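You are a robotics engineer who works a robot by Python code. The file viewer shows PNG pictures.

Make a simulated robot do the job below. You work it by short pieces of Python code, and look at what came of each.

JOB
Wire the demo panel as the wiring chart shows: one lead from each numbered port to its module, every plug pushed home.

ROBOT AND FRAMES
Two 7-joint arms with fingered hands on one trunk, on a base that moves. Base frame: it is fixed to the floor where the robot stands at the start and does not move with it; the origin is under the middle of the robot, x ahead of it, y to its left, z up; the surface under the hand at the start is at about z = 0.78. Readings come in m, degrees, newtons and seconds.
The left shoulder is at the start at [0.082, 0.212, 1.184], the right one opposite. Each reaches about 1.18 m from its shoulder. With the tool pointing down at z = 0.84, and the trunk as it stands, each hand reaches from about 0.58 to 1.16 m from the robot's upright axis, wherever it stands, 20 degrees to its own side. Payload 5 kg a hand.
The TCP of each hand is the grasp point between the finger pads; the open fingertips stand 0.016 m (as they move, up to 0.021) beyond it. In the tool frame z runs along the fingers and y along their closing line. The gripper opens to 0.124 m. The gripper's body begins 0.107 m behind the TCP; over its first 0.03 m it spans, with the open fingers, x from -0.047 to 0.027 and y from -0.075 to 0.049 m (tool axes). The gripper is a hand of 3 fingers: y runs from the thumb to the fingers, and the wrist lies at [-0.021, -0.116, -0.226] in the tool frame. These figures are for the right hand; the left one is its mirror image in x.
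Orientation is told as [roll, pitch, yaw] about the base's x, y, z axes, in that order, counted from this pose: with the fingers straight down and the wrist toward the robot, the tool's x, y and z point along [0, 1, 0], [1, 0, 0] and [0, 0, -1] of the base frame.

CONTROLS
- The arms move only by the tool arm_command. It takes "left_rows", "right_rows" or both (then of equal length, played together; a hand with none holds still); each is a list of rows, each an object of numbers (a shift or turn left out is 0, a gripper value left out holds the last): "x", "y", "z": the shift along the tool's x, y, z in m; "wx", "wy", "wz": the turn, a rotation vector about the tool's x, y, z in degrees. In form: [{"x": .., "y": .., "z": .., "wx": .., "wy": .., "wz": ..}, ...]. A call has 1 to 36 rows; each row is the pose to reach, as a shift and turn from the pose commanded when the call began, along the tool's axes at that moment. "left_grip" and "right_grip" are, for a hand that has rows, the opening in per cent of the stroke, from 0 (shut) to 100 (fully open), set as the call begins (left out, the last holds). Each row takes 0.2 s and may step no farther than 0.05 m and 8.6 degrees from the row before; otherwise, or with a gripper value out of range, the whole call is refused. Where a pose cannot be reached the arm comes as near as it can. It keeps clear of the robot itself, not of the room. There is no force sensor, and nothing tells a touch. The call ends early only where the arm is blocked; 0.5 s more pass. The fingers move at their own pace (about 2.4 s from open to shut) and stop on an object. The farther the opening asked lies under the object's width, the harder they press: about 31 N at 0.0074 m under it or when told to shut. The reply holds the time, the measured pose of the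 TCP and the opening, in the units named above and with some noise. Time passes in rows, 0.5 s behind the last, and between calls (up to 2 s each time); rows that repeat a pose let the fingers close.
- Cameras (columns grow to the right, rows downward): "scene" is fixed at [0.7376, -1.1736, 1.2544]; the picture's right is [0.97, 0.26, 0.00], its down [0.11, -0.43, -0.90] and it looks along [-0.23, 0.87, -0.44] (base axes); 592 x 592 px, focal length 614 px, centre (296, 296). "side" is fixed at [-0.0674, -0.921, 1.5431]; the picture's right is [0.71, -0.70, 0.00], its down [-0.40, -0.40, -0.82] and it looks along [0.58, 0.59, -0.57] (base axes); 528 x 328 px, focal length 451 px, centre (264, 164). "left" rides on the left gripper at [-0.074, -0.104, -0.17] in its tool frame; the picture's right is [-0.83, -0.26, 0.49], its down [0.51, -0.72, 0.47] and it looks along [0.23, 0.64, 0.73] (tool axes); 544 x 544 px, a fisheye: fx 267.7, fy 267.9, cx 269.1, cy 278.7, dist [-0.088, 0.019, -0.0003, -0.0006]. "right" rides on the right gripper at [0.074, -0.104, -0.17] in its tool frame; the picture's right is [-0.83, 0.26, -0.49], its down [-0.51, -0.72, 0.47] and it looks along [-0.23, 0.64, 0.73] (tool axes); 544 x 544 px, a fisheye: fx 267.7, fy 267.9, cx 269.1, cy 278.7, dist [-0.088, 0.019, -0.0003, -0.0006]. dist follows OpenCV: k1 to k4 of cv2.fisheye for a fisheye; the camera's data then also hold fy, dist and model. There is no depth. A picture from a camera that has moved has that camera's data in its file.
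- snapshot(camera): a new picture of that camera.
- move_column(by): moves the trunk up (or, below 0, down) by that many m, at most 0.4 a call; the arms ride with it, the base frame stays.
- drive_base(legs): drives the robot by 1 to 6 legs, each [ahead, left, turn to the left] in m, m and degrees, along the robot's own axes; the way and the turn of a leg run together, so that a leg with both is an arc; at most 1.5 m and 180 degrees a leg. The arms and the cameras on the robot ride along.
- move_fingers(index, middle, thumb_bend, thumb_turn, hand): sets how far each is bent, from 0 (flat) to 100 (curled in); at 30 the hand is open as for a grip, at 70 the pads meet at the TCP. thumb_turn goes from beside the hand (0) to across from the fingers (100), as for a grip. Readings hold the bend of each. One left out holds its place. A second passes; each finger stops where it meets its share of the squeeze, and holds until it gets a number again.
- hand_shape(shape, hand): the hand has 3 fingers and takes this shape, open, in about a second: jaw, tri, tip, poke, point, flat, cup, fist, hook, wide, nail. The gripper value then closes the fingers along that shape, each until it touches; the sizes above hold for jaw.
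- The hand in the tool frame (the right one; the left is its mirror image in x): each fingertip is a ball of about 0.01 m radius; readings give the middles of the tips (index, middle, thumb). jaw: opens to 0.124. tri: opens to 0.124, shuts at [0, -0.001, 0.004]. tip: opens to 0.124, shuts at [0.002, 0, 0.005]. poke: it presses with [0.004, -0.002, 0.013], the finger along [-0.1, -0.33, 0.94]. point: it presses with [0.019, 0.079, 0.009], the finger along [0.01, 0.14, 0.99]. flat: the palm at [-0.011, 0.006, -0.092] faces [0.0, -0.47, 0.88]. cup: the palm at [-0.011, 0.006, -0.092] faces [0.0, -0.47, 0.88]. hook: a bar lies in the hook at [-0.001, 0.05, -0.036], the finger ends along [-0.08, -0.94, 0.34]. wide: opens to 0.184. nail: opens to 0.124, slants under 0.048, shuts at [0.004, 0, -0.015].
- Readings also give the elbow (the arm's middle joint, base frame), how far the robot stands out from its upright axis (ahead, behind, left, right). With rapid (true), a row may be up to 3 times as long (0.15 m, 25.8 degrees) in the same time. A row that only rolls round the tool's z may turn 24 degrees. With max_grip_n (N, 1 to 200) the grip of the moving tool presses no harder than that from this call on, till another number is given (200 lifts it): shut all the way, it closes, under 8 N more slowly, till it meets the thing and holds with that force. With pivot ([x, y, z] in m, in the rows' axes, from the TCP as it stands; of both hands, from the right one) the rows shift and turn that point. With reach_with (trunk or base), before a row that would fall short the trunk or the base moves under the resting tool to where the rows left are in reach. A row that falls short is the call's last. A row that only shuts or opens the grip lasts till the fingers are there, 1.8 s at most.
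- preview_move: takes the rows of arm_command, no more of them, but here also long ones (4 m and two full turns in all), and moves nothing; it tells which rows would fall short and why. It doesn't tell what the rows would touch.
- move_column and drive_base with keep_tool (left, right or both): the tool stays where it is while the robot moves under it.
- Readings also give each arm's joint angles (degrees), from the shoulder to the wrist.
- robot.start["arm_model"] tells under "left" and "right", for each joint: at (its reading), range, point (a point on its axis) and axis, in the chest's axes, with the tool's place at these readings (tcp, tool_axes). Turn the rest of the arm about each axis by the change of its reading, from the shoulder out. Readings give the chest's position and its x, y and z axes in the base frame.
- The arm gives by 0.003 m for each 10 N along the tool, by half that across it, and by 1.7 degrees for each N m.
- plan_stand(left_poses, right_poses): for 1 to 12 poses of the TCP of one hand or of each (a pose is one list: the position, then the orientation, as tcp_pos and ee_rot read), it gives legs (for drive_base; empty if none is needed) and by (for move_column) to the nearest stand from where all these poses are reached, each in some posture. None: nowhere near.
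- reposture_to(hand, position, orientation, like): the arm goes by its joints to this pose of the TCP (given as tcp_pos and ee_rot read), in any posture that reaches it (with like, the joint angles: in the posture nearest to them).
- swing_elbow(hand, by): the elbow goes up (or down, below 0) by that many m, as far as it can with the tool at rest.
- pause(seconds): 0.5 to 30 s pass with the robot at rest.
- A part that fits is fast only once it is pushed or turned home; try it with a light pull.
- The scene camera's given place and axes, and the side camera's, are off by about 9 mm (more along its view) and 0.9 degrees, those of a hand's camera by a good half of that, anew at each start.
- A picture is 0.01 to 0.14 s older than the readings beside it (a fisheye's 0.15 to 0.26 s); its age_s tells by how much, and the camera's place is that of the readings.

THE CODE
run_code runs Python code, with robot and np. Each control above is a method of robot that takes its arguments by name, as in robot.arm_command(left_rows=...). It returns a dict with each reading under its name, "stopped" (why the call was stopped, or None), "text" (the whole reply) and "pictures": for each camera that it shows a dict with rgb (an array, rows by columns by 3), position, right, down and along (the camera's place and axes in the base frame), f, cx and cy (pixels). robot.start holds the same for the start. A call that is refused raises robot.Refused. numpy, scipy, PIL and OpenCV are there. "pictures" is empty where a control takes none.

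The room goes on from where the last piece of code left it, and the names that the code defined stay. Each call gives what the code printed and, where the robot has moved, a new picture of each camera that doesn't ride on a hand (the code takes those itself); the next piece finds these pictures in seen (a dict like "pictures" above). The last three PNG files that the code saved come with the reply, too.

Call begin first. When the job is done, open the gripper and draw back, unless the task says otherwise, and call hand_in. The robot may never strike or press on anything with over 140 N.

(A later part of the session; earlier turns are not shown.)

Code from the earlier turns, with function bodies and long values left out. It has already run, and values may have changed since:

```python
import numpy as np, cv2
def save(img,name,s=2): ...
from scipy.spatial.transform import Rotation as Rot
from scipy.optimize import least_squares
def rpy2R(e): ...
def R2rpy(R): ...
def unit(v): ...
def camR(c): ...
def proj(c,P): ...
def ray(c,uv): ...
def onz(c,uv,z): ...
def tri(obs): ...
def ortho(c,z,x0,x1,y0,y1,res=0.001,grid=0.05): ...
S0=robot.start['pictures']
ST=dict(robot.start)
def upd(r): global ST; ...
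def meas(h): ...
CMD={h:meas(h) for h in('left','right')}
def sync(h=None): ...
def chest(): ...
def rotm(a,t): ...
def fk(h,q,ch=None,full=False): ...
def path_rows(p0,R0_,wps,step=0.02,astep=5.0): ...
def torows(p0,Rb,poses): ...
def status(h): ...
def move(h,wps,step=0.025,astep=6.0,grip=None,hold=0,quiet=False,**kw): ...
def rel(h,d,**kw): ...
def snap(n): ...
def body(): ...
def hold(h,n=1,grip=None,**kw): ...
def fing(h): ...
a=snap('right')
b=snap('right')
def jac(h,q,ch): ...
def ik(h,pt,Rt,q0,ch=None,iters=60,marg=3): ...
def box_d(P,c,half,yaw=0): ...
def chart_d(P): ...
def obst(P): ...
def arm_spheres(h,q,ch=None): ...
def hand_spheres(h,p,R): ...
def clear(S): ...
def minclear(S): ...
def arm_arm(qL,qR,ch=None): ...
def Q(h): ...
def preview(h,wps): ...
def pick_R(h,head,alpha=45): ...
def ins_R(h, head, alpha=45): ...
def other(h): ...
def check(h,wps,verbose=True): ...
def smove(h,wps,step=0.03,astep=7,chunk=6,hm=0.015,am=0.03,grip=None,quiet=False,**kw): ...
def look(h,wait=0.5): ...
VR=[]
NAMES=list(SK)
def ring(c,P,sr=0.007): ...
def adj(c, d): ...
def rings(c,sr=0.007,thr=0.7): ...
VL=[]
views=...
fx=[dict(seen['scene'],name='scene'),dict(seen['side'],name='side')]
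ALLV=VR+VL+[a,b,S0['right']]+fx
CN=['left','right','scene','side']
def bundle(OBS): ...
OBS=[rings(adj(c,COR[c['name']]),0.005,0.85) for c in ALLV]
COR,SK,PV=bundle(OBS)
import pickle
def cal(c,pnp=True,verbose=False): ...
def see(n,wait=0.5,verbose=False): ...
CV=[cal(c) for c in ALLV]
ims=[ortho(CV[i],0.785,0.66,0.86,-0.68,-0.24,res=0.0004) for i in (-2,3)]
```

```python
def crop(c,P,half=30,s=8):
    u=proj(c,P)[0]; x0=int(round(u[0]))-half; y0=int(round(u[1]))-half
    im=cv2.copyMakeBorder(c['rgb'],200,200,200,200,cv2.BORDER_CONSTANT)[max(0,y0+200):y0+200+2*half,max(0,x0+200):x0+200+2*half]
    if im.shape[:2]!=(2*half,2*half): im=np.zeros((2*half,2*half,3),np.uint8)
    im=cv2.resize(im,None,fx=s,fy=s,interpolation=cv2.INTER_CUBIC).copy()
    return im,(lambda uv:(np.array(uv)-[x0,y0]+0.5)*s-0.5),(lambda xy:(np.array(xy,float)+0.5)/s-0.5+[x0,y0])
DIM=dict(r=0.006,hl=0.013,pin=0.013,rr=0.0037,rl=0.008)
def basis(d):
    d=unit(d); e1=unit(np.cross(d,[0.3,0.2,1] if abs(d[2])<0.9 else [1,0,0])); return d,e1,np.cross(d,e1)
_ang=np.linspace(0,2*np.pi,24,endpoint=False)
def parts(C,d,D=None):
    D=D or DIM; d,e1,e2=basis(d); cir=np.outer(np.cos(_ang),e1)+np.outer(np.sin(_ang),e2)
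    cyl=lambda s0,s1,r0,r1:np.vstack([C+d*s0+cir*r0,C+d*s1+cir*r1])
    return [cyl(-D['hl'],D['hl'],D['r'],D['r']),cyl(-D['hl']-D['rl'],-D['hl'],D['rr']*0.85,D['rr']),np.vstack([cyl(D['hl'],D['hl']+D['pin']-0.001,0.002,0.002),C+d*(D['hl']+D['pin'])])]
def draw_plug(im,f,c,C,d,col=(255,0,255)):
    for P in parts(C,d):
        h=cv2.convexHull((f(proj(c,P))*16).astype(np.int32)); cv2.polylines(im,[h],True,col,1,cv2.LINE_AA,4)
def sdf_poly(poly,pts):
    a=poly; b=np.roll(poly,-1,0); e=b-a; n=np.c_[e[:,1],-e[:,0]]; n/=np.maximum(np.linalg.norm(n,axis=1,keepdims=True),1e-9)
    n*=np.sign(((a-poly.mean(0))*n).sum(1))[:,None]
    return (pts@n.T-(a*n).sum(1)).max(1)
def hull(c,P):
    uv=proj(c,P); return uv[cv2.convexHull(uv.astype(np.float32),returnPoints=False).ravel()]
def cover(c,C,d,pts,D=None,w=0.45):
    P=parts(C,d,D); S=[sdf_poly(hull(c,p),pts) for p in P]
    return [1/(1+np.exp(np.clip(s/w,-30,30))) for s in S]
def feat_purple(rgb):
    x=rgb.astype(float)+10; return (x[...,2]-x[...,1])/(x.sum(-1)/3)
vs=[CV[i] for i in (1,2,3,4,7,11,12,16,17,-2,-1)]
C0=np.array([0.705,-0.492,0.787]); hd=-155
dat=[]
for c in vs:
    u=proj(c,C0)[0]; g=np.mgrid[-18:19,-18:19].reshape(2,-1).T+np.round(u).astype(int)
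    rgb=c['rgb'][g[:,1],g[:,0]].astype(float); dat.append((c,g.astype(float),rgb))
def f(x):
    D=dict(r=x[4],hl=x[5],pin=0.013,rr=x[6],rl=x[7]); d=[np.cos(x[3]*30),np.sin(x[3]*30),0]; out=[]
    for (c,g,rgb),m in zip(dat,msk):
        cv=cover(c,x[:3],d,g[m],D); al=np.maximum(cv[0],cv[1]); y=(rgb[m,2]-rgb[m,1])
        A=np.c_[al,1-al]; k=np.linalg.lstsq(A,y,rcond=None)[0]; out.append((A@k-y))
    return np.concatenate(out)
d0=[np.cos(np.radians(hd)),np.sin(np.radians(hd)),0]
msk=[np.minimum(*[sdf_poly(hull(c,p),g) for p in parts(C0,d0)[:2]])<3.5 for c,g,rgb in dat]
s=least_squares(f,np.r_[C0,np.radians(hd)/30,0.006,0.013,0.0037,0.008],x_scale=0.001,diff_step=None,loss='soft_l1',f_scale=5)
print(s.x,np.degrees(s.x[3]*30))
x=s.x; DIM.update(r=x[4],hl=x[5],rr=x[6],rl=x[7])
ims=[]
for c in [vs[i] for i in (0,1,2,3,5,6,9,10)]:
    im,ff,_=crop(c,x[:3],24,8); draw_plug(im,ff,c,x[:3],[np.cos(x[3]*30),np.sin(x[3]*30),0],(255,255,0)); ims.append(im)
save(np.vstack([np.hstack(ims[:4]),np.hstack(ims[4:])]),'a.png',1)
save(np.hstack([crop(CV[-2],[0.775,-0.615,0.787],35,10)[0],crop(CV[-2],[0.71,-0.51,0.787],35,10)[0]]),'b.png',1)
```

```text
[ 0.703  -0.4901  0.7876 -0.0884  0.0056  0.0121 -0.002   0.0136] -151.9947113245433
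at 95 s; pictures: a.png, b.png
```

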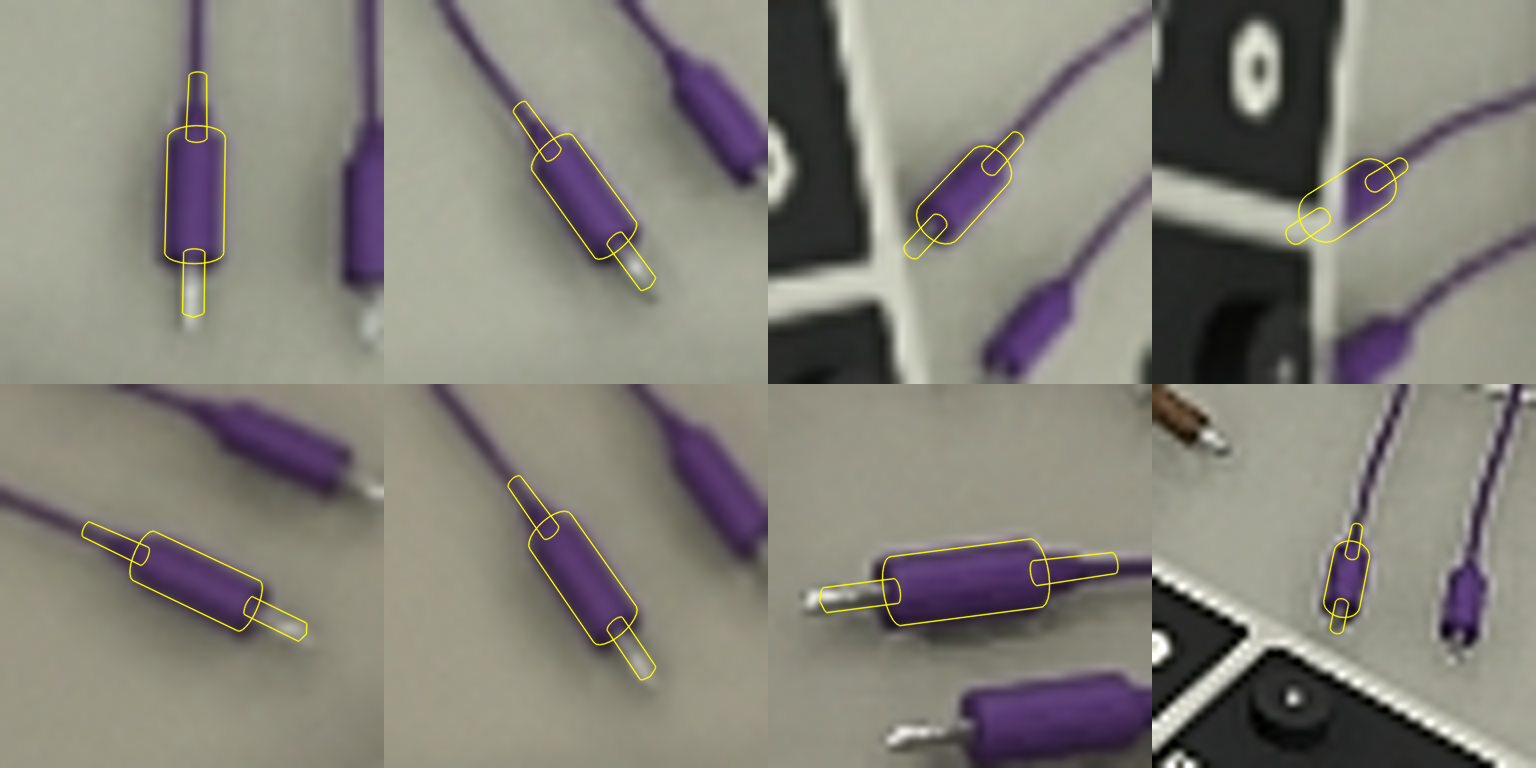

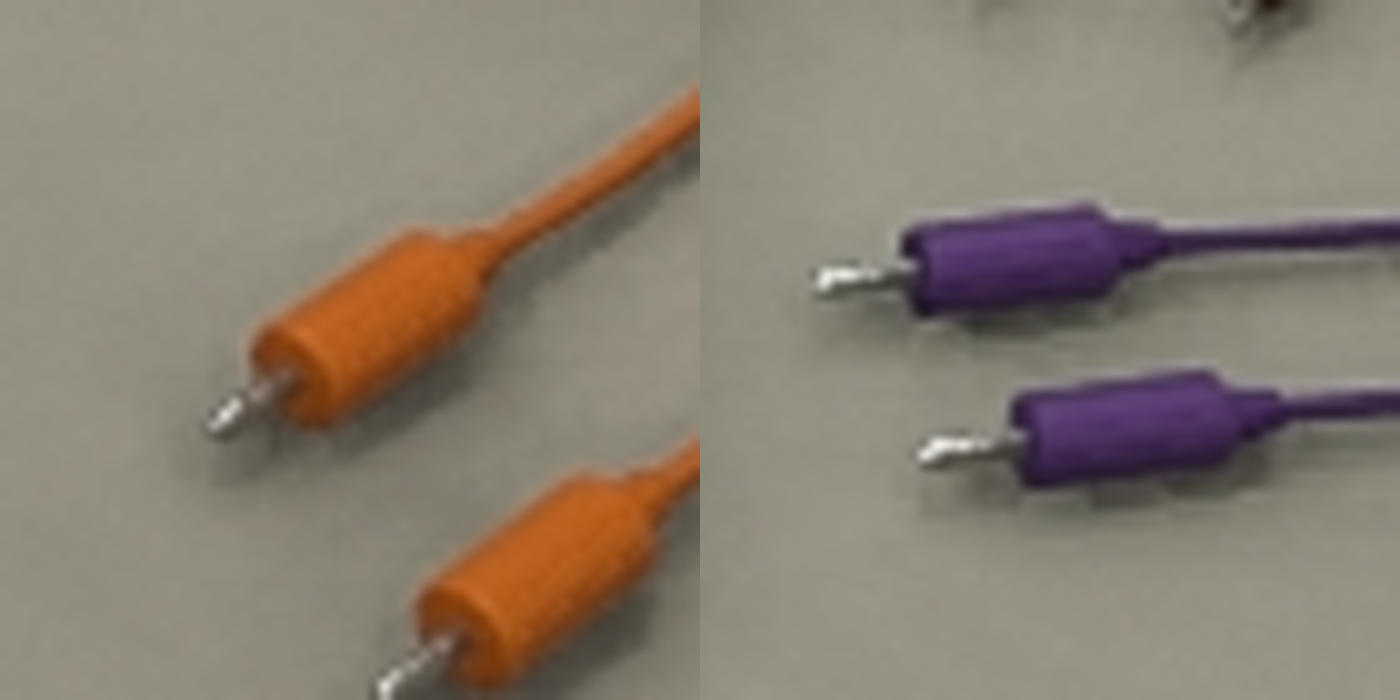

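```python
DIM.update(r=0.006,hl=0.013,pin=0.014,rr=0.004,rl=0.008); ZT=0.781; ZA=ZT+0.006
def dirh(hd): return np.array([np.cos(np.radians(hd)),np.sin(np.radians(hd)),0.])
def drive_to(x,y,hd=0,keep=None):
    x0,y0,h0=ST['robot x, y, heading']; d=rotm([0,0,1],np.radians(-h0))@np.array([x-x0,y-y0,0]); legs=[]
    if np.hypot(d[0],d[1])>0.005: legs.append([float(d[0]),float(d[1]),0])
    if abs(hd-h0)>1.5: legs.append([0,0,float(hd-h0)])
    if not legs: return True
    r=upd(robot.drive_base(legs=legs,**({'keep_tool':keep} if keep else {})))
    upd(robot.pause(seconds=1)); sync()
    print('base',ST['robot x, y, heading'],r['stopped']); return not r['stopped']
PC={'right':np.array([0.002,0,0.003]),'left':np.array([-0.002,0,0.003])}
def pick_pose(h,C,hd,up=0.0,s=-0.004,alpha=45):
    R=pick_R(h,hd,alpha); return np.array([C[0],C[1],C[2]+0.0045+up])+dirh(hd)*s-R@PC[h],R
def tile(ims,n):
    ims=list(ims)
    while len(ims)%n: ims.append(np.zeros_like(ims[0]))
    return np.vstack([np.hstack(ims[i:i+n]) for i in range(0,len(ims),n)])
def show_plug(cams,C,d,name='a.png',half=30,s=7,n=None):
    ims=[]
    for c in cams:
        im,ff,_=crop(c,C,half,s); raw=im.copy(); draw_plug(im,ff,c,np.array(C),d,(255,255,0)); ims.append(im)
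    save(tile(ims,n or min(4,len(ims))),name,1)
def fit_plug(cams,C0,d0,flat=False,prior=(0.004,0.3),it=2,zfix=None,band=3.0,w=0.5):
    # fits barrel and sleeve outline by colour; returns centre and axis
    C=np.array(C0,float); d=unit(d0)
    for k in range(it):
        dat=[]
        for c in cams:
            u=proj(c,C)[0]; R_=int(0.032*c['f']/np.linalg.norm(C-c['position']))+5
            g=np.mgrid[-R_:R_+1,-R_:R_+1].reshape(2,-1).T+np.round(u).astype(int); H,W=c['rgb'].shape[:2]
            g=g[(g[:,0]>=0)&(g[:,0]<W)&(g[:,1]>=0)&(g[:,1]<H)]
            S=np.minimum(*[sdf_poly(hull(c,p),g) for p in parts(C,d)[:2]]); m=S<band; g=g[m]; S=S[m]
            rgb=c['rgb'][g[:,1],g[:,0]].astype(float); X=np.c_[rgb[:,0]-rgb[:,1],rgb[:,2]-rgb[:,1],rgb.mean(1)*0.35]
            fi=np.median(X[S<-1.0],0) if (S<-1).sum()>3 else np.median(X[S<0],0); bg=np.median(X[S>1.5],0); v=fi-bg
            Cv=np.cov((np.vstack([X[S<-1.0]-fi,X[S>1.5]-bg])).T)+np.eye(3)*9; wv=np.linalg.solve(Cv,v)
            y=np.clip((X-bg)@wv/(v@wv),-0.1,1.1); dat.append((c,g.astype(float),y))
        _,e1,e2=basis(d); Cb,db=C.copy(),d.copy()
        def un(x):
            Cn=Cb+x[:3]; dn=unit(db+x[3]*30*e1+x[4]*30*e2)
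            if flat: dn=unit(dn*[1,1,0])
            if zfix: Cn[2]=zfix
            return Cn,dn
        def f(x):
            Cn,dn=un(x); o=[]
            for c,g,y in dat:
                cv=cover(c,Cn,dn,g,w=w); o.append((np.maximum(cv[0],cv[1])-y)/0.25)
            return np.concatenate(o+[(Cn-C0)/prior[0],(dn-unit(d0))/prior[1],x*1.0])
        s=least_squares(f,np.zeros(5),x_scale=0.001,loss='soft_l1',max_nfev=25); C,d=un(s.x)
    return C,d
def hdg(d): return float(np.degrees(np.arctan2(d[1],d[0])))
cams=[CV[i] for i in (1,12,17,-2)]
C,d=fit_plug(cams,[0.732,-0.398,ZA],dirh(-96),flat=True); print(C,hdg(d)); show_plug(cams,C,d,half=25,s=7)
drive_to(-0.1,-0.43)
smove('left',[pick_pose('left',C,hdg(d),0.06)])
```

```text
[ 0.7303 -0.3992  0.7866] -96.28404590595888
base [-0.1025, -0.4322, -0.3] None
left p [ 0.7323 -0.3917  0.8516] rpy [-44.8, -0.2, -6.5] w 0.0346 q [62.3, 32.2, -50.5, 79.1, 72.8, -38.0, 31.2] elb [0.2508, 0.0102, 1.0162]
   arm (0.091, 'panel') hand (0.042, 'panel') aa 0.427
at 100 s; pictures: scene, side, a.png
```

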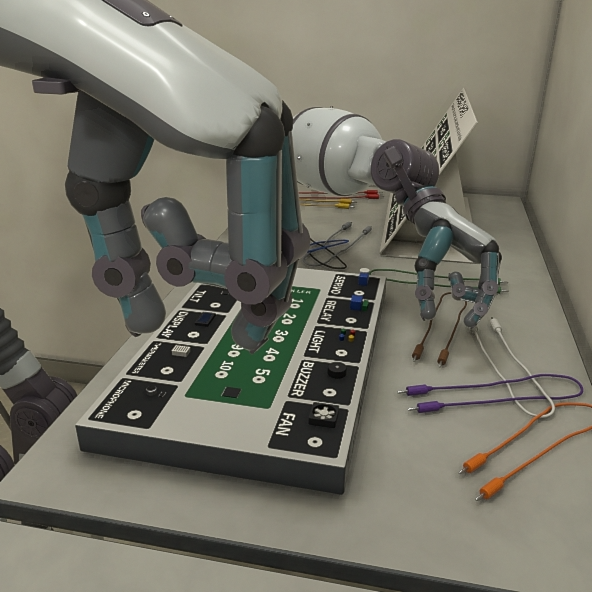

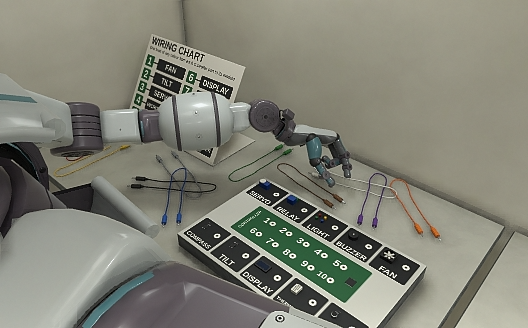

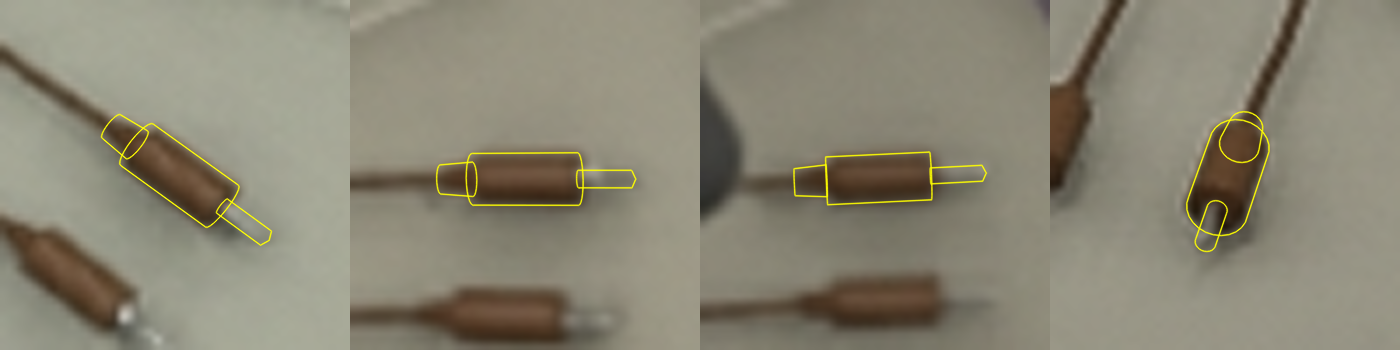

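```python
def mount(h):
    cs=[c for c in ALLV if c['name']==h and 'meas' in c]; T=[];Rs=[]
    for c in cs:
        p,R=c['meas']; T.append(R.T@(c['position']-p)); Rs.append(R.T@camR(c))
    Rm=Rot.from_matrix(np.array(Rs)).mean().as_matrix(); t=np.mean(T,0)
    print(h,t,np.std(T,0)); return t,Rm
MN={h:mount(h) for h in CMD}
MT={h:(MN[h][0]+MN[h][1]@COR[h][:3],MN[h][1]@Rot.from_rotvec(COR[h][3:]).as_matrix()) for h in CMD}
def virt(h,p,R):
    c={k:v for k,v in VR[0].items() if k in('f','fy','cx','cy','dist','model')}
    c['position']=p+R@MT[h][0]; c['right'],c['down'],c['along']=(R@MT[h][1]).T; return c
def tool_of(c):
    h=c['name']; R=camR(c)@MT[h][1].T; return c['position']-R@MT[h][0],R
def sph(h): return np.vstack([arm_spheres(h,Q(h)),hand_spheres(h,*meas(h))])
def ss(A,B): return float((np.linalg.norm(A[:,None,:3]-B[None,:,:3],axis=2)-A[:,None,3]-B[None,:,3]).min())
def observer(h,T,view_az,view_el,dist,avoid,n=400,zmin=0.88,seed=0,tol=(15,10,0.04)):
    # pose of hand h whose camera sits at azimuth/elevation/dist from T and sees T in its free part
    rng=np.random.default_rng(seed); ch=chest(); best=[]; q0=Q(h); pc,Rc=CMD[h]
    for i in range(n*6):
        az=view_az+rng.uniform(-1,1)*tol[0]; el=view_el+rng.uniform(-1,1)*tol[1]; D=dist+rng.uniform(-0.3,1)*tol[2]
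        cp=T+D*(dirh(az)*np.cos(np.radians(el))+np.array([0,0,np.sin(np.radians(el))]))
        sgn=-1 if h=='right' else 1
        a_=rng.uniform(-1.5,1.3); r_=rng.uniform(80,200); uv=(269+sgn*r_*np.cos(a_),279+r_*np.sin(a_))
        if abs(uv[0]-269)<65 and uv[1]>230: continue
        c=virt(h,np.zeros(3),np.eye(3)); dt=ray(c,uv); dw=unit(T-cp)
        R=Rot.from_rotvec(dw*rng.uniform(-np.pi,np.pi)).as_matrix()@Rot.align_vectors([dw],[dt])[0].as_matrix()
        p=cp-R@MT[h][0]
        HS=np.vstack([hand_spheres(h,p,R),np.r_[p,0.04]])
        if (HS[:,2]-HS[:,3]).min()<zmin or minclear(HS)[0]<0.04 or ss(HS,avoid)<0.03: continue
        ang=np.degrees(np.linalg.norm(Rot.from_matrix(Rc.T@R).as_rotvec()))
        best.append((ang+abs(az-view_az)+abs(el-view_el)+(D-dist)*600,p,R))
    best.sort(key=lambda t:t[0]); out=[]
    for sc_,p,R in best[:40]:
        q,ok=ik(h,p,R,q0,ch,marg=10)
        if ok:
            A=arm_spheres(h,q,ch)
            if minclear(A)[0]>0.08 and ss(A,avoid)>0.04: return p,R
    return None
r=upd(robot.swing_elbow(hand='left',by=0.12)); print(r['stopped']); status('left'); print(clear(arm_spheres('left',Q('left'))))
hold('left',1,20); fing('left')
pp=pick_pose('left',C,hdg(d),0.0)
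av=np.vstack([sph('left'),hand_spheres('left',*pp),np.r_[C+[0,0,0.05],0.03]])
o=observer('right',C,-110,35,0.18,av); print(o and (o[0],R2rpy(o[1])))
if o: smove('right',[o])
cr=see('right',verbose=True); cl=see('left',verbose=True)
save(np.hstack([cl['rgb'],cr['rgb']]),'a.png',1.5)
```

```text
left [-0.074  -0.103  -0.1698] [0.0006 0.0009 0.0006]
right [ 0.0739 -0.1036 -0.1704] [0.0006 0.0012 0.0007]
None
left p [ 0.7328 -0.3912  0.8516] rpy [-44.9, -0.3, -6.3] w 0.0346 q [83.9, 39.0, -87.9, 79.2, 90.2, -17.7, 38.0] elb [0.3078, 0.0522, 1.1417]
{'table': 0.16, 'panel': 0.096, 'chart': 0.101, 'wall': 0.233, 'lwall': 0.315, 'mini': 0.869}
tip 0.022 [64.0, 93.0, 63.0, 100.0] [[-0.0024, 0.0179, 0.0046], [0.0141, -0.0042, -0.0571], [0.0, -0.0202, 0.0029]]
None
right pnp 4 [ 0.1  0.2 -1.2] [-0.   -0.03 -0.  ] 0.16
left pnp 6 [ 0.9 -0.1 -0.9] [-0.01 -0.03 -0.01] 0.13
at 104 s; pictures: scene, side, a.png
```

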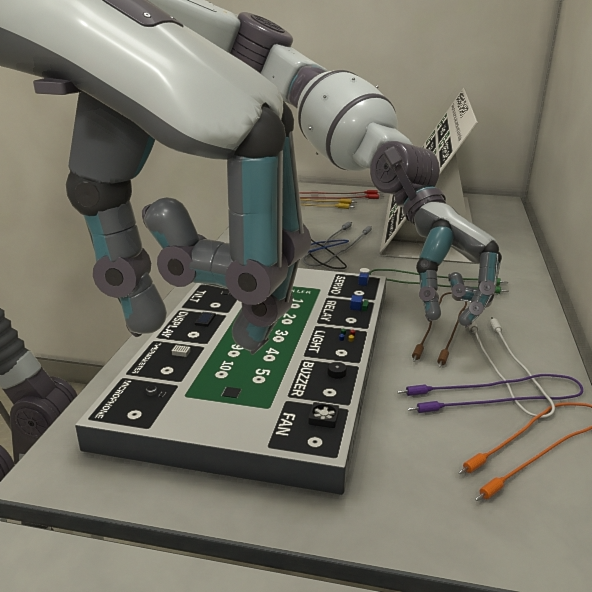

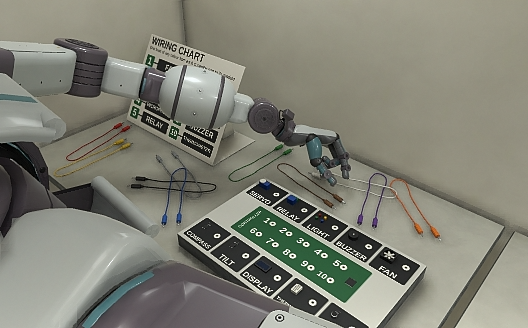

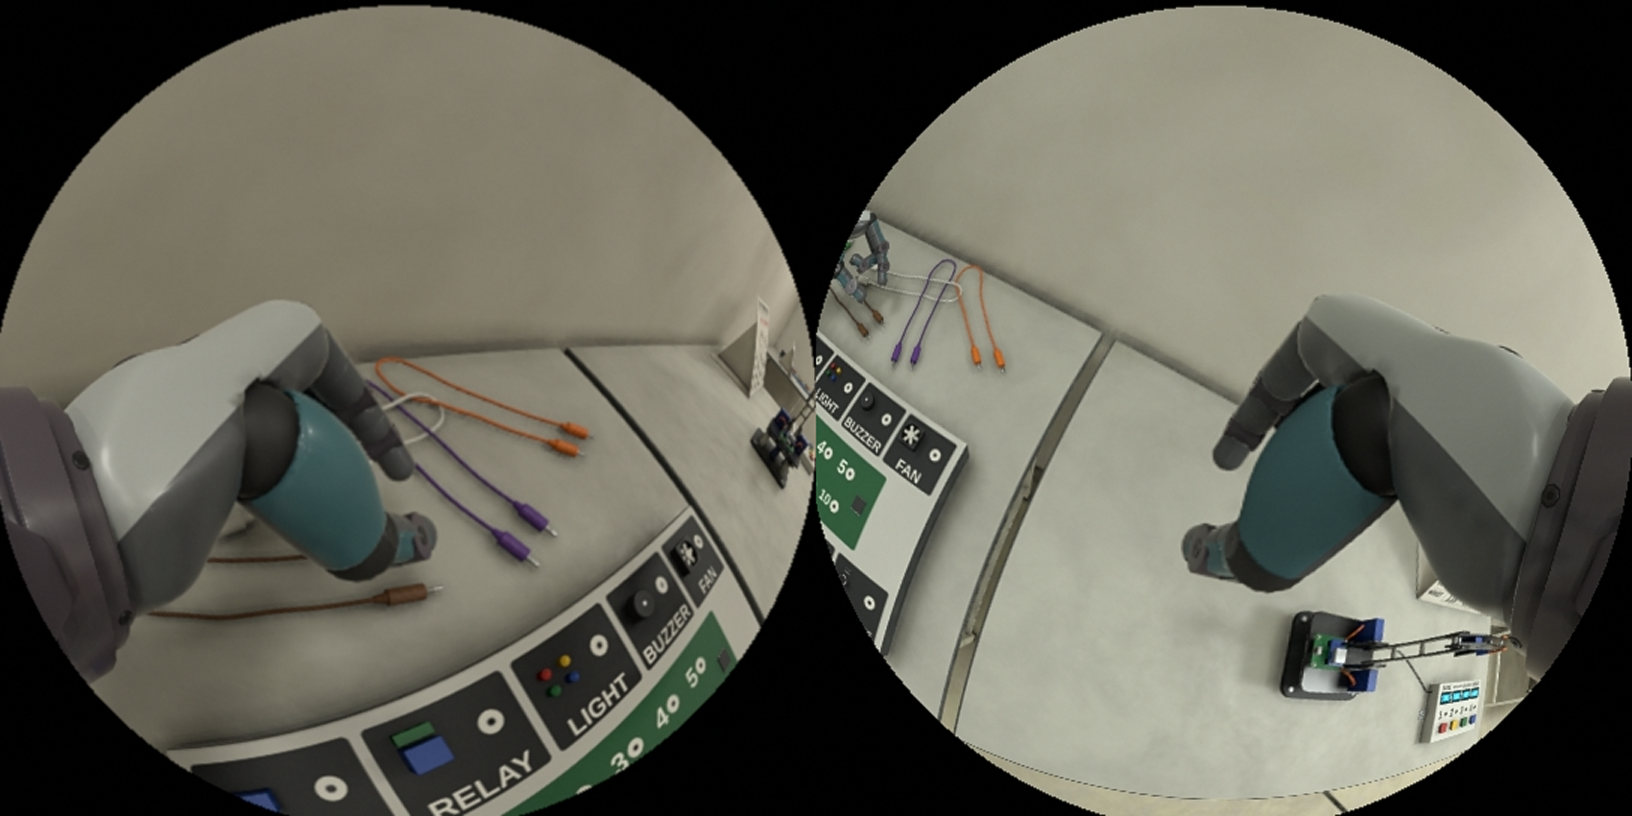

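```python
for az,el,D in [(-110,30,0.22),(-130,30,0.24),(-110,35,0.28),(-135,35,0.3)]:
    o=observer('right',C,az,el,D,av,n=800,zmin=0.86); print(az,el,D,o and (o[0],R2rpy(o[1]),virt('right',*o)['position'],proj(virt('right',*o),C)))
    if o: break
if o: smove('right',[o])
cr=see('right',verbose=True)
save(cr['rgb'],'a.png',1.5)
```

```text
-110 30 0.22 (array([ 0.8274, -0.4503,  0.9182]), array([-35.2746, -43.0848,  92.2346]), array([ 0.6788, -0.5991,  0.9217]), array([[ 77.3088, 305.2749]]))
right p [ 0.8233 -0.4506  0.9181] rpy [-35.2, -42.9, 92.2] w 0.0367 q [92.4, 28.9, -102.3, 57.6, 25.3, 39.2, 28.3] elb [0.3587, -0.8455, 1.174]
   arm (0.093, 'panel') hand (0.045, 'panel') aa 0.078
at 111 s; pictures: scene, side, a.png
```

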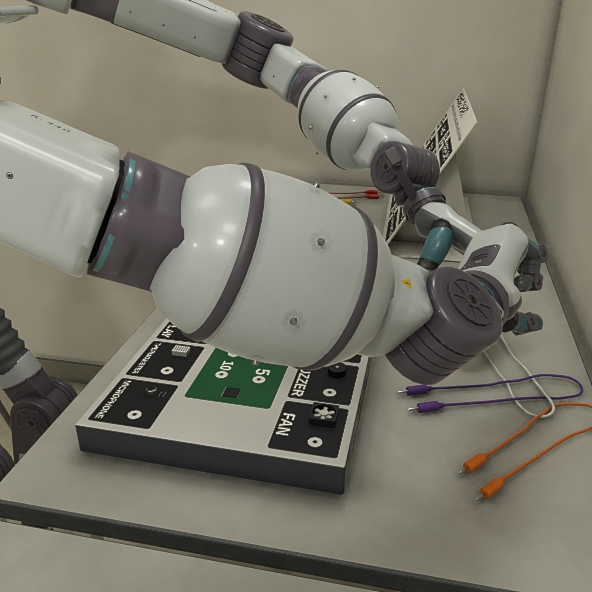

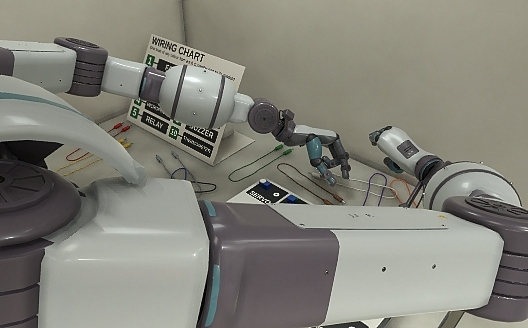

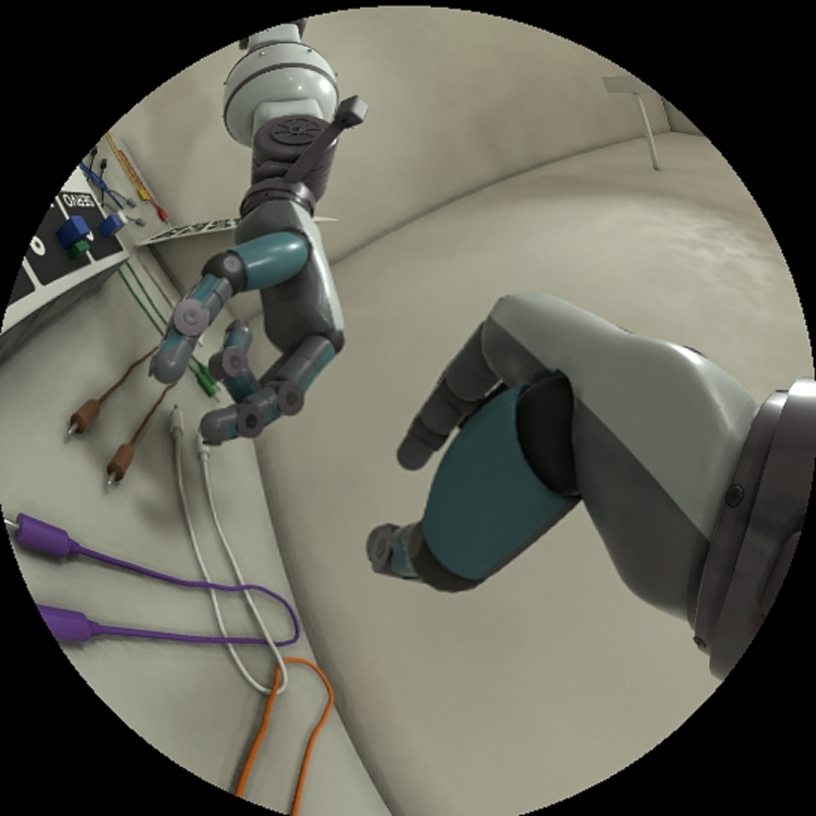

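```python
def tips(h):
    p,R=meas(h); return np.array(ST[h+'_fingertips'])@R.T+p
def mark(im,ff,c,P,r=0.01,col=(0,255,255)):
    for p in np.atleast_2d(P):
        u=ff(proj(c,p)[0]); v=unit(np.cross(p-c['position'],[0,0,1.])); rr=np.linalg.norm(ff(proj(c,p+v*r)[0])-u)
        cv2.circle(im,tuple(np.round(u*16).astype(int)),int(rr*16),col,1,cv2.LINE_AA,4)
def show(cams,P,half=50,s=6,name='a.png',plug=None,balls=None,pts=None,n=None):
    ims=[]
    for c in cams:
        im,ff,_=crop(c,P,half,s)
        if plug is not None: draw_plug(im,ff,c,np.array(plug[0]),plug[1],(255,255,0))
        if balls is not None: mark(im,ff,c,balls)
        if pts is not None: mark(im,ff,c,pts,0.001,(255,0,0))
        ims.append(im)
    save(tile(ims,n or min(3,len(ims))),name,1)
smove('left',[pick_pose('left',C,hdg(d),0.008)],step=0.015,hm=-0.02)
cr=see('right'); cl=see('left'); fing('left'); print(tips('left'))
show([cr,cl],C+[0,0,0.01],55,7,plug=(C,d),balls=tips('left')[[0,2]])
```

```text
left p [ 0.7311 -0.3902  0.7985] rpy [-44.8, -0.2, -6.3] w 0.0255 q [78.4, 36.4, -84.6, 73.9, 95.6, -16.9, 27.8] elb [0.2982, 0.035, 1.1014]
   arm (0.043, 'panel') hand (0.021, 'panel') aa 0.118
tip 0.0255 [62.0, 93.0, 62.0, 100.0] [[-0.002, 0.0223, 0.0045], [0.0141, -0.0042, -0.0571], [0.0001, -0.0231, 0.0035]]
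[[ 0.7526 -0.3973  0.797 ]
 [ 0.7321 -0.3399  0.8293]
 [ 0.7077 -0.3901  0.7961]]
at 113 s; pictures: scene, side, a.png
```

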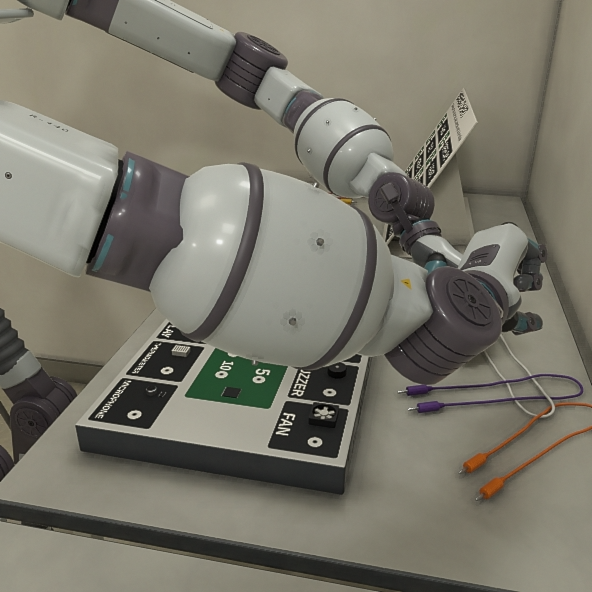

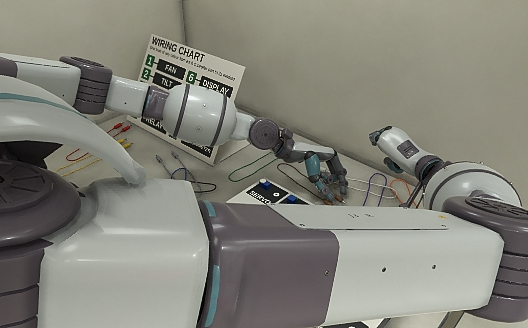

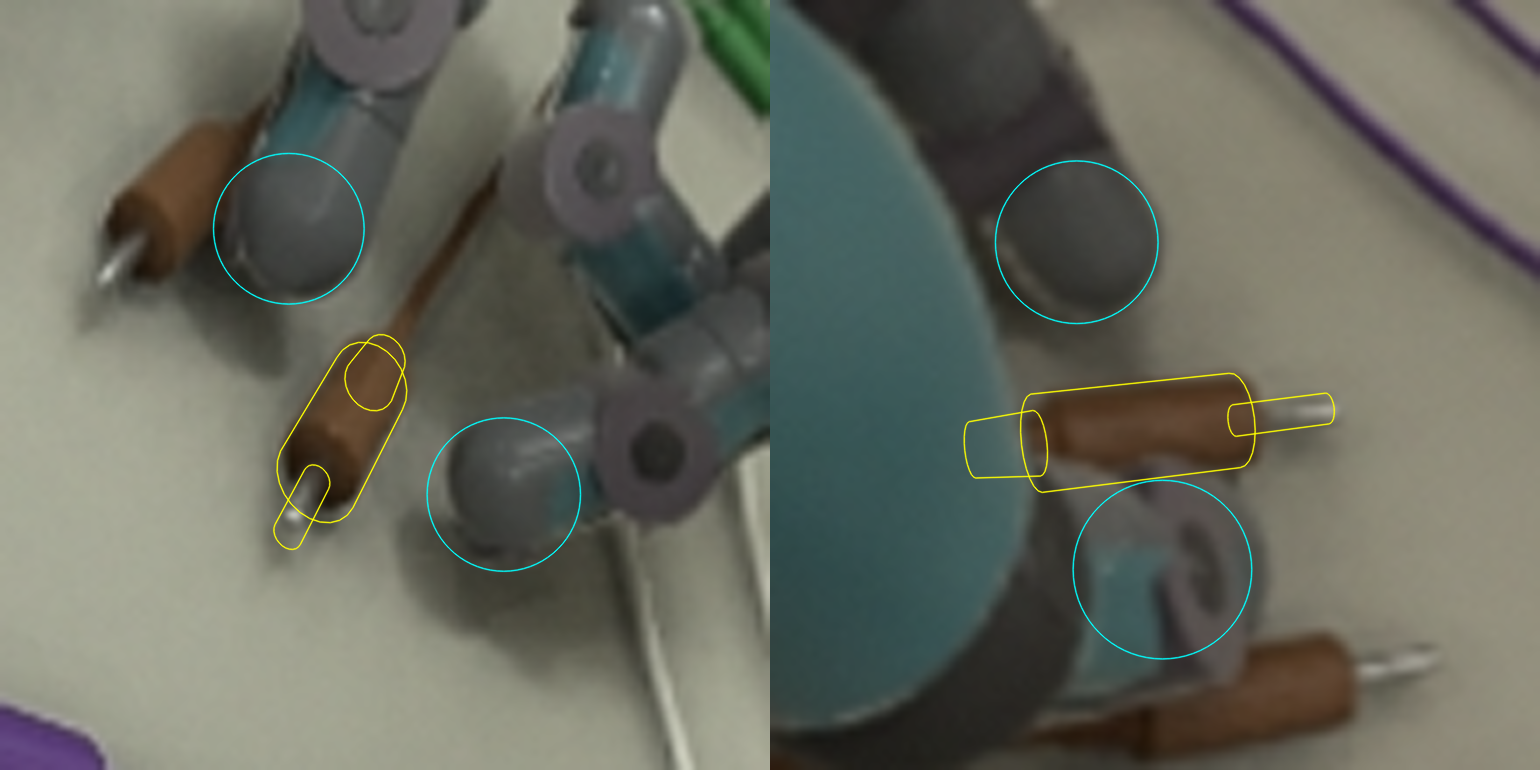

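```python
hold('left',1,16)
move('left',[pick_pose('left',C,hdg(d),0.001)],step=0.004,hold=1); print(tips('left'))
cr0=see('right'); 
hold('left',1,0,max_grip_n=6); hold('left',5); fing('left'); print(tips('left'))
cr=see('right'); cl=see('left')
show([cr0,cr,cl],C+[0,0,0.005],40,7,plug=(C,d))
```

```text
left p [ 0.7326 -0.3909  0.7956] rpy [-44.9, -0.1, -6.3] w 0.0191 q [78.5, 36.1, -84.9, 73.2, 97.3, -16.8, 26.2] elb [0.3005, 0.0337, 1.1015]
   err mm [1.5 0.9 2.8] deg 0.14
[[ 0.7503 -0.398   0.7926]
 [ 0.7344 -0.3418  0.8262]
 [ 0.7106 -0.3921  0.7939]]
tip 0.0 [71.0, 99.0, 69.0, 100.0] [[-0.004, 0.0057, 0.0042], [0.0122, -0.0047, -0.0673], [-0.0012, -0.0092, 0.003]]
[[ 0.7374 -0.3972  0.7952]
 [ 0.7338 -0.3343  0.8342]
 [ 0.7229 -0.3927  0.794 ]]
at 119 s; pictures: scene, side, a.png
```

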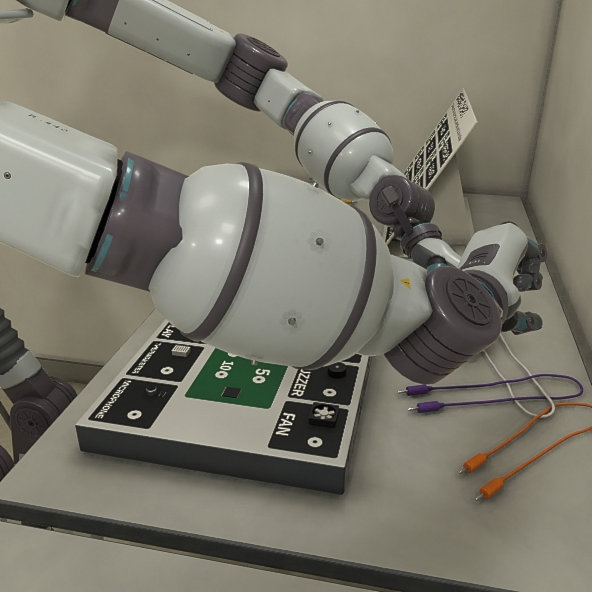

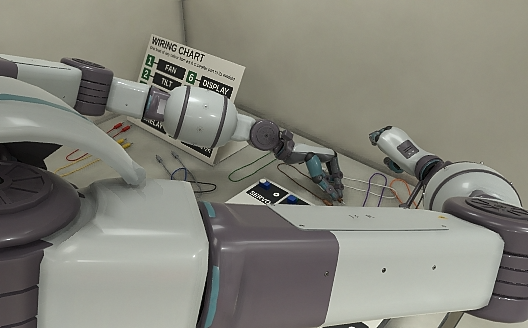

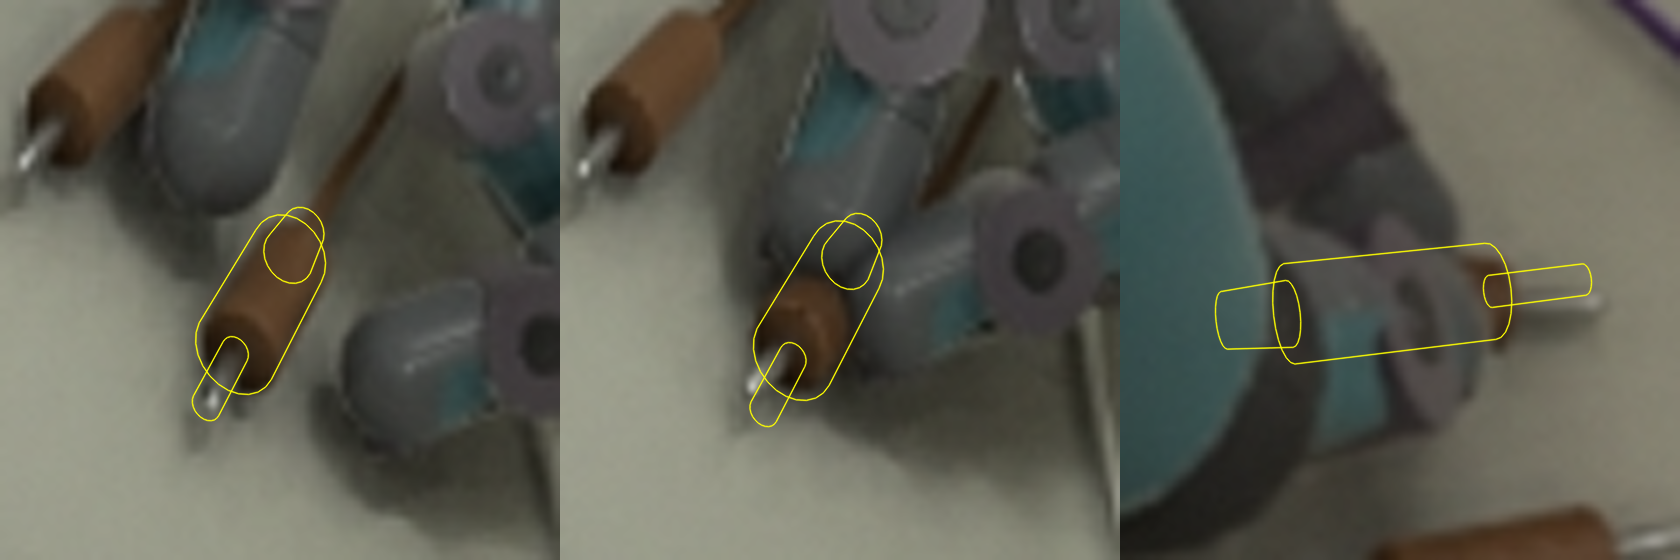

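```python
t0=tips('left')[[0,2]]
im1,ff,_=crop(cr,C+[0,0,0.005],35,10); mark(im1,ff,cr,t0,0.009)
rel('left',[0,0,0.018],step=0.006); fing('left')
cr=see('right'); cl=see('left')
im2,ff,_=crop(cr,C+[0,0,0.015],35,10); mark(im2,ff,cr,tips('left')[[0,2]],0.009)
save(np.hstack([im1,im2]),'a.png',1)
```

```text
left p [ 0.732  -0.3921  0.8099] rpy [-44.9, 0.0, -6.3] w 0.0 q [79.9, 36.9, -85.8, 74.9, 95.1, -17.0, 29.7] elb [0.301, 0.0412, 1.1095]
   err mm [ 0.9 -0.3 -0.9] deg 0.1
tip 0.0 [70.0, 99.0, 71.0, 100.0] [[-0.0043, 0.0045, 0.0054], [0.0132, -0.0034, -0.0686], [0.0002, -0.0082, 0.0026]]
at 121 s; pictures: scene, side, a.png
```

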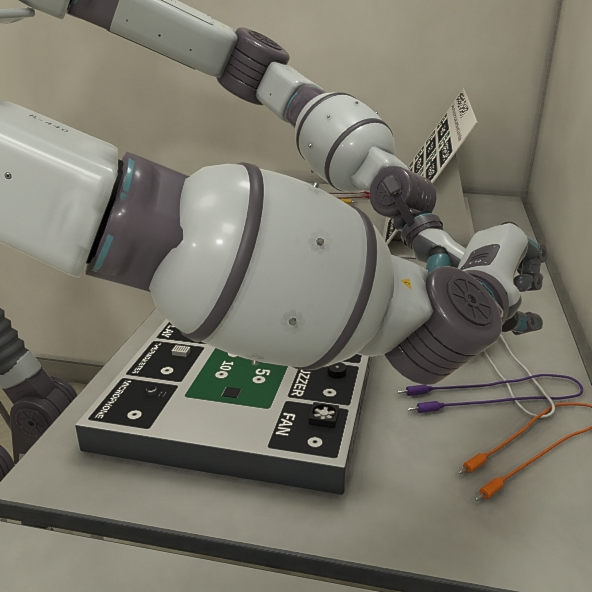

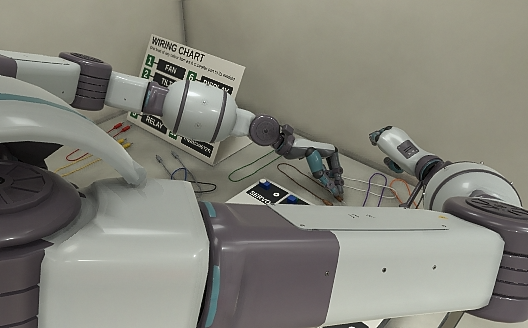

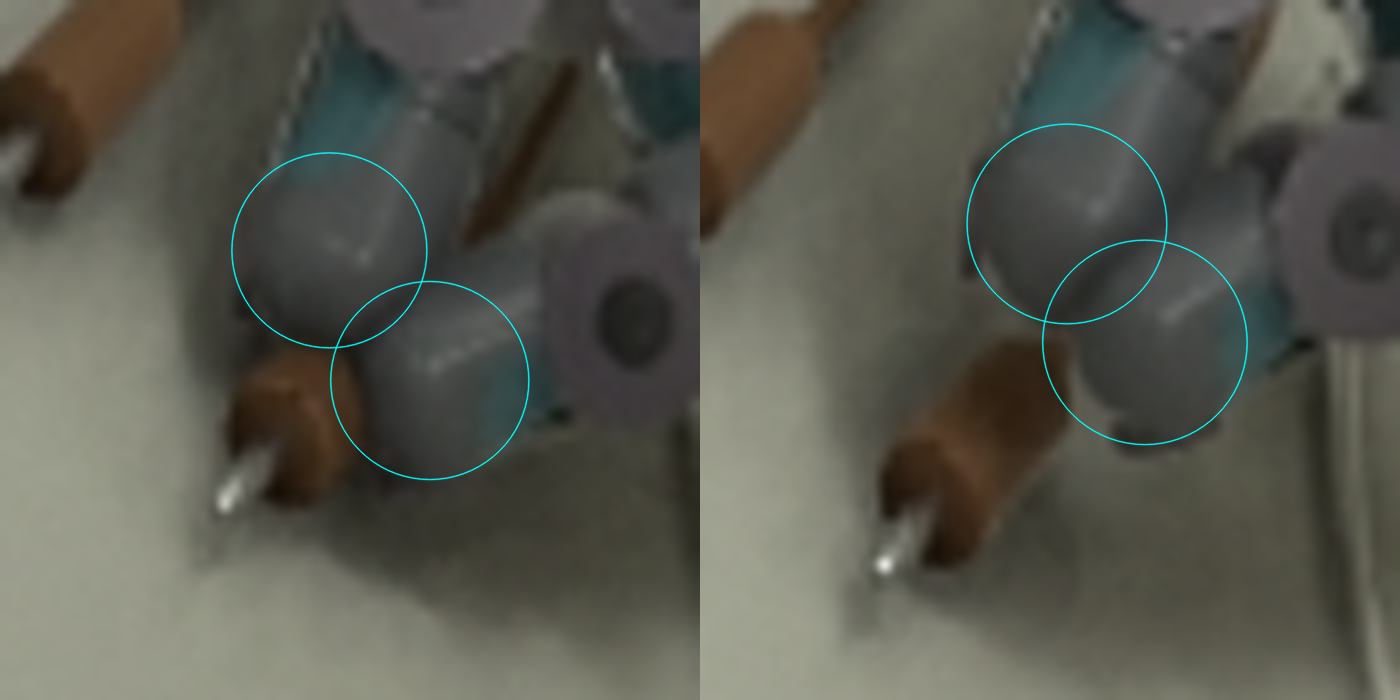

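```python
SC=cal(dict(S0['scene'],name='scene')); SD=cal(dict(S0['side'],name='side'))
OBS1=CMD['right']
p,R=CMD['right']
smove('right',[(p+[-0.1,-0.1,0.08],R),([0.68,-0.75,1.05],rpy2R([0,0,0]))])
rel('left',[0,0,0.04])
T=SC['position']+SC['along']*0.26
R=rpy2R([25,0,15]); print(T)
smove('right',[(T,R)])
ims=[]
for sh,g in [('tip',10),('nail',10),('nail',18)]:
    upd(robot.hand_shape(shape=sh,hand='right')); hold('right',1,g); hold('right',3); fing('right')
    c=see('scene'); im,ff,_=crop(c,T+R@[0,0,-0.015],130,2); mark(im,ff,c,tips('right')[[0,2]],0.009); ims.append(im)
save(tile(ims,3),'a.png',1)
```

```text
right p [ 0.6795 -0.7499  1.0477] rpy [-0.2, -0.2, 0.1] w 0.0367 q [117.6, 60.0, -104.0, 103.4, 62.5, -56.3, 53.4] elb [0.2139, -1.04, 1.3347]
   arm (0.185, 'mini') hand (0.192, 'wall') aa 0.381
left p [ 0.7323 -0.3919  0.8483] rpy [-44.9, 0.0, -6.2] w 0.0 q [84.0, 38.8, -88.1, 78.9, 90.8, -17.8, 37.5] elb [0.3059, 0.0497, 1.1402]
   err mm [ 1.2 -0.1 -2.5] deg 0.13
[ 0.6629 -0.9411  1.1349]
right p [ 0.6623 -0.9403  1.1344] rpy [24.8, -0.1, 14.6] w 0.0367 q [114.6, 71.1, -92.9, 76.4, 121.6, -58.6, -9.7] elb [0.1358, -1.0847, 1.3174]
   arm (0.151, 'mini') hand (0.157, 'mini') aa 0.429
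tip 0.0119 [65.0, 93.0, 66.0, 100.0] [[0.0028, 0.0162, 0.005], [-0.0135, -0.0052, -0.0572], [-0.0002, -0.0166, 0.0041]]
nail 0.0114 [73.0, 93.0, 50.0, 100.0] [[0.0047, 0.0163, -0.0135], [-0.0129, -0.0039, -0.0561], [0.0038, -0.0172, -0.0159]]
nail 0.0228 [72.0, 93.0, 50.0, 100.0] [[0.0046, 0.0212, -0.0143], [-0.0137, -0.0059, -0.0559], [0.0022, -0.0225, -0.0166]]
at 144 s; pictures: scene, side, a.png
```

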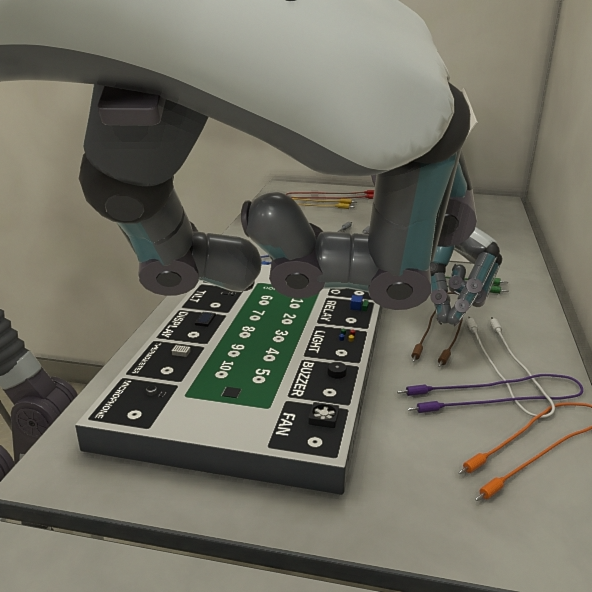

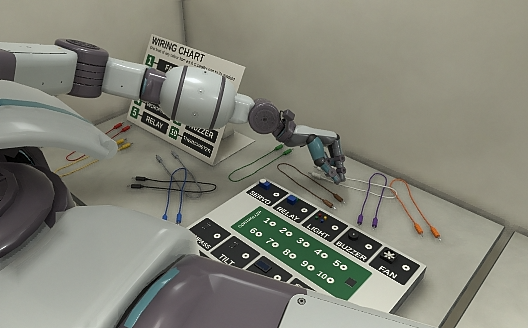

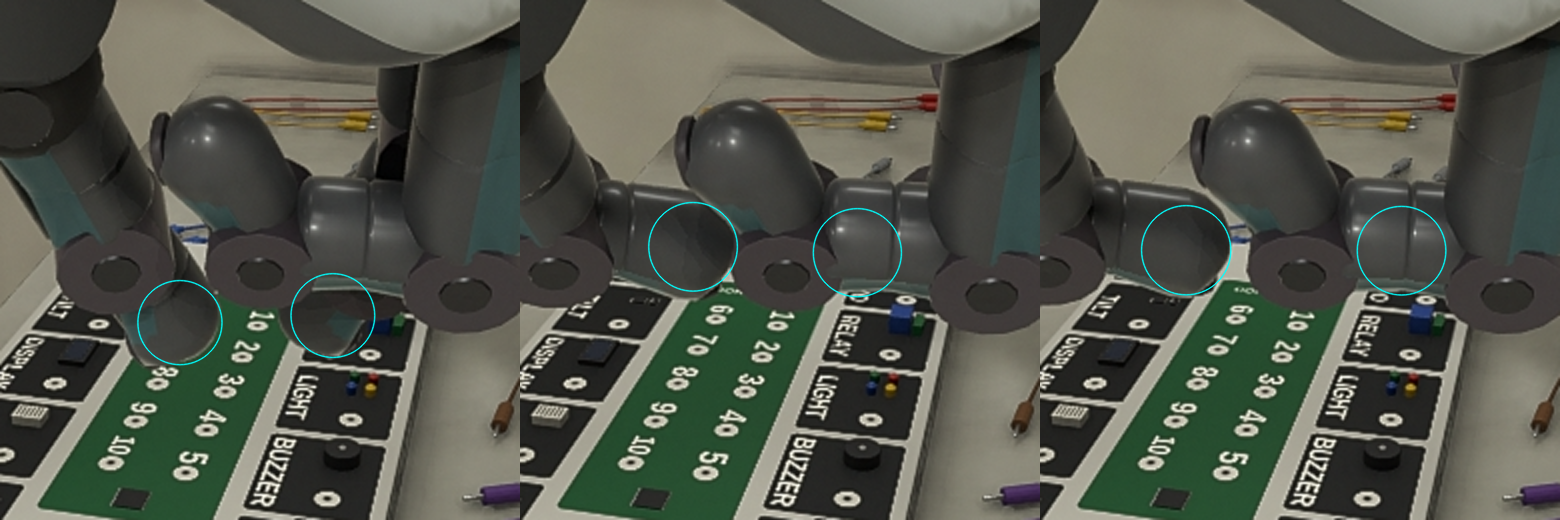

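```python
T=SC['position']+SC['along']*0.2+SC['down']*(-0.03)
v=unit(T-SC['position']); x=v; y=unit(np.cross([0,0,-1.],x)); R=np.array([x,y,np.cross(x,y)]).T; print(R2rpy(R))
smove('right',[(T,R)])
ims=[];GV=[]
for sh,g in [('nail',10),('tip',10),('jaw',10)]:
    upd(robot.hand_shape(shape=sh,hand='right')); hold('right',1,g); hold('right',3); fing('right')
    c=see('scene'); im,ff,_=crop(c,T+R@[0,0,-0.015],140,3); mark(im,ff,c,tips('right')[[0,2]],0.009); ims.append(im); GV.append((c,meas('right')))
save(tile(ims[:2],2),'a.png',1); save(ims[2],'b.png',1)
```

```text
[-18.1853   0.      15.3976]
right p [ 0.6698 -0.9806  1.188 ] rpy [-18.3, -0.1, 15.3] w 0.0228 q [124.6, 71.9, -97.5, 93.3, 74.2, -60.9, 4.0] elb [0.1215, -1.0872, 1.355]
   arm (0.215, 'mini') hand (0.186, 'mini') aa 0.429
nail 0.0132 [73.0, 93.0, 50.0, 100.0] [[0.0061, 0.0157, -0.0153], [-0.0126, -0.0037, -0.0568], [0.0027, -0.0176, -0.017]]
tip 0.0113 [65.0, 93.0, 67.0, 100.0] [[0.0013, 0.0159, 0.0054], [-0.0126, -0.0037, -0.0568], [-0.0006, -0.0176, 0.004]]
jaw 0.0124 [66.0, 66.0, 66.0, 100.0] [[0.0086, 0.0147, 0.0049], [-0.0163, 0.0148, 0.0052], [0.0003, -0.0172, 0.0024]]
at 161 s; pictures: scene, side, a.png, b.png
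```

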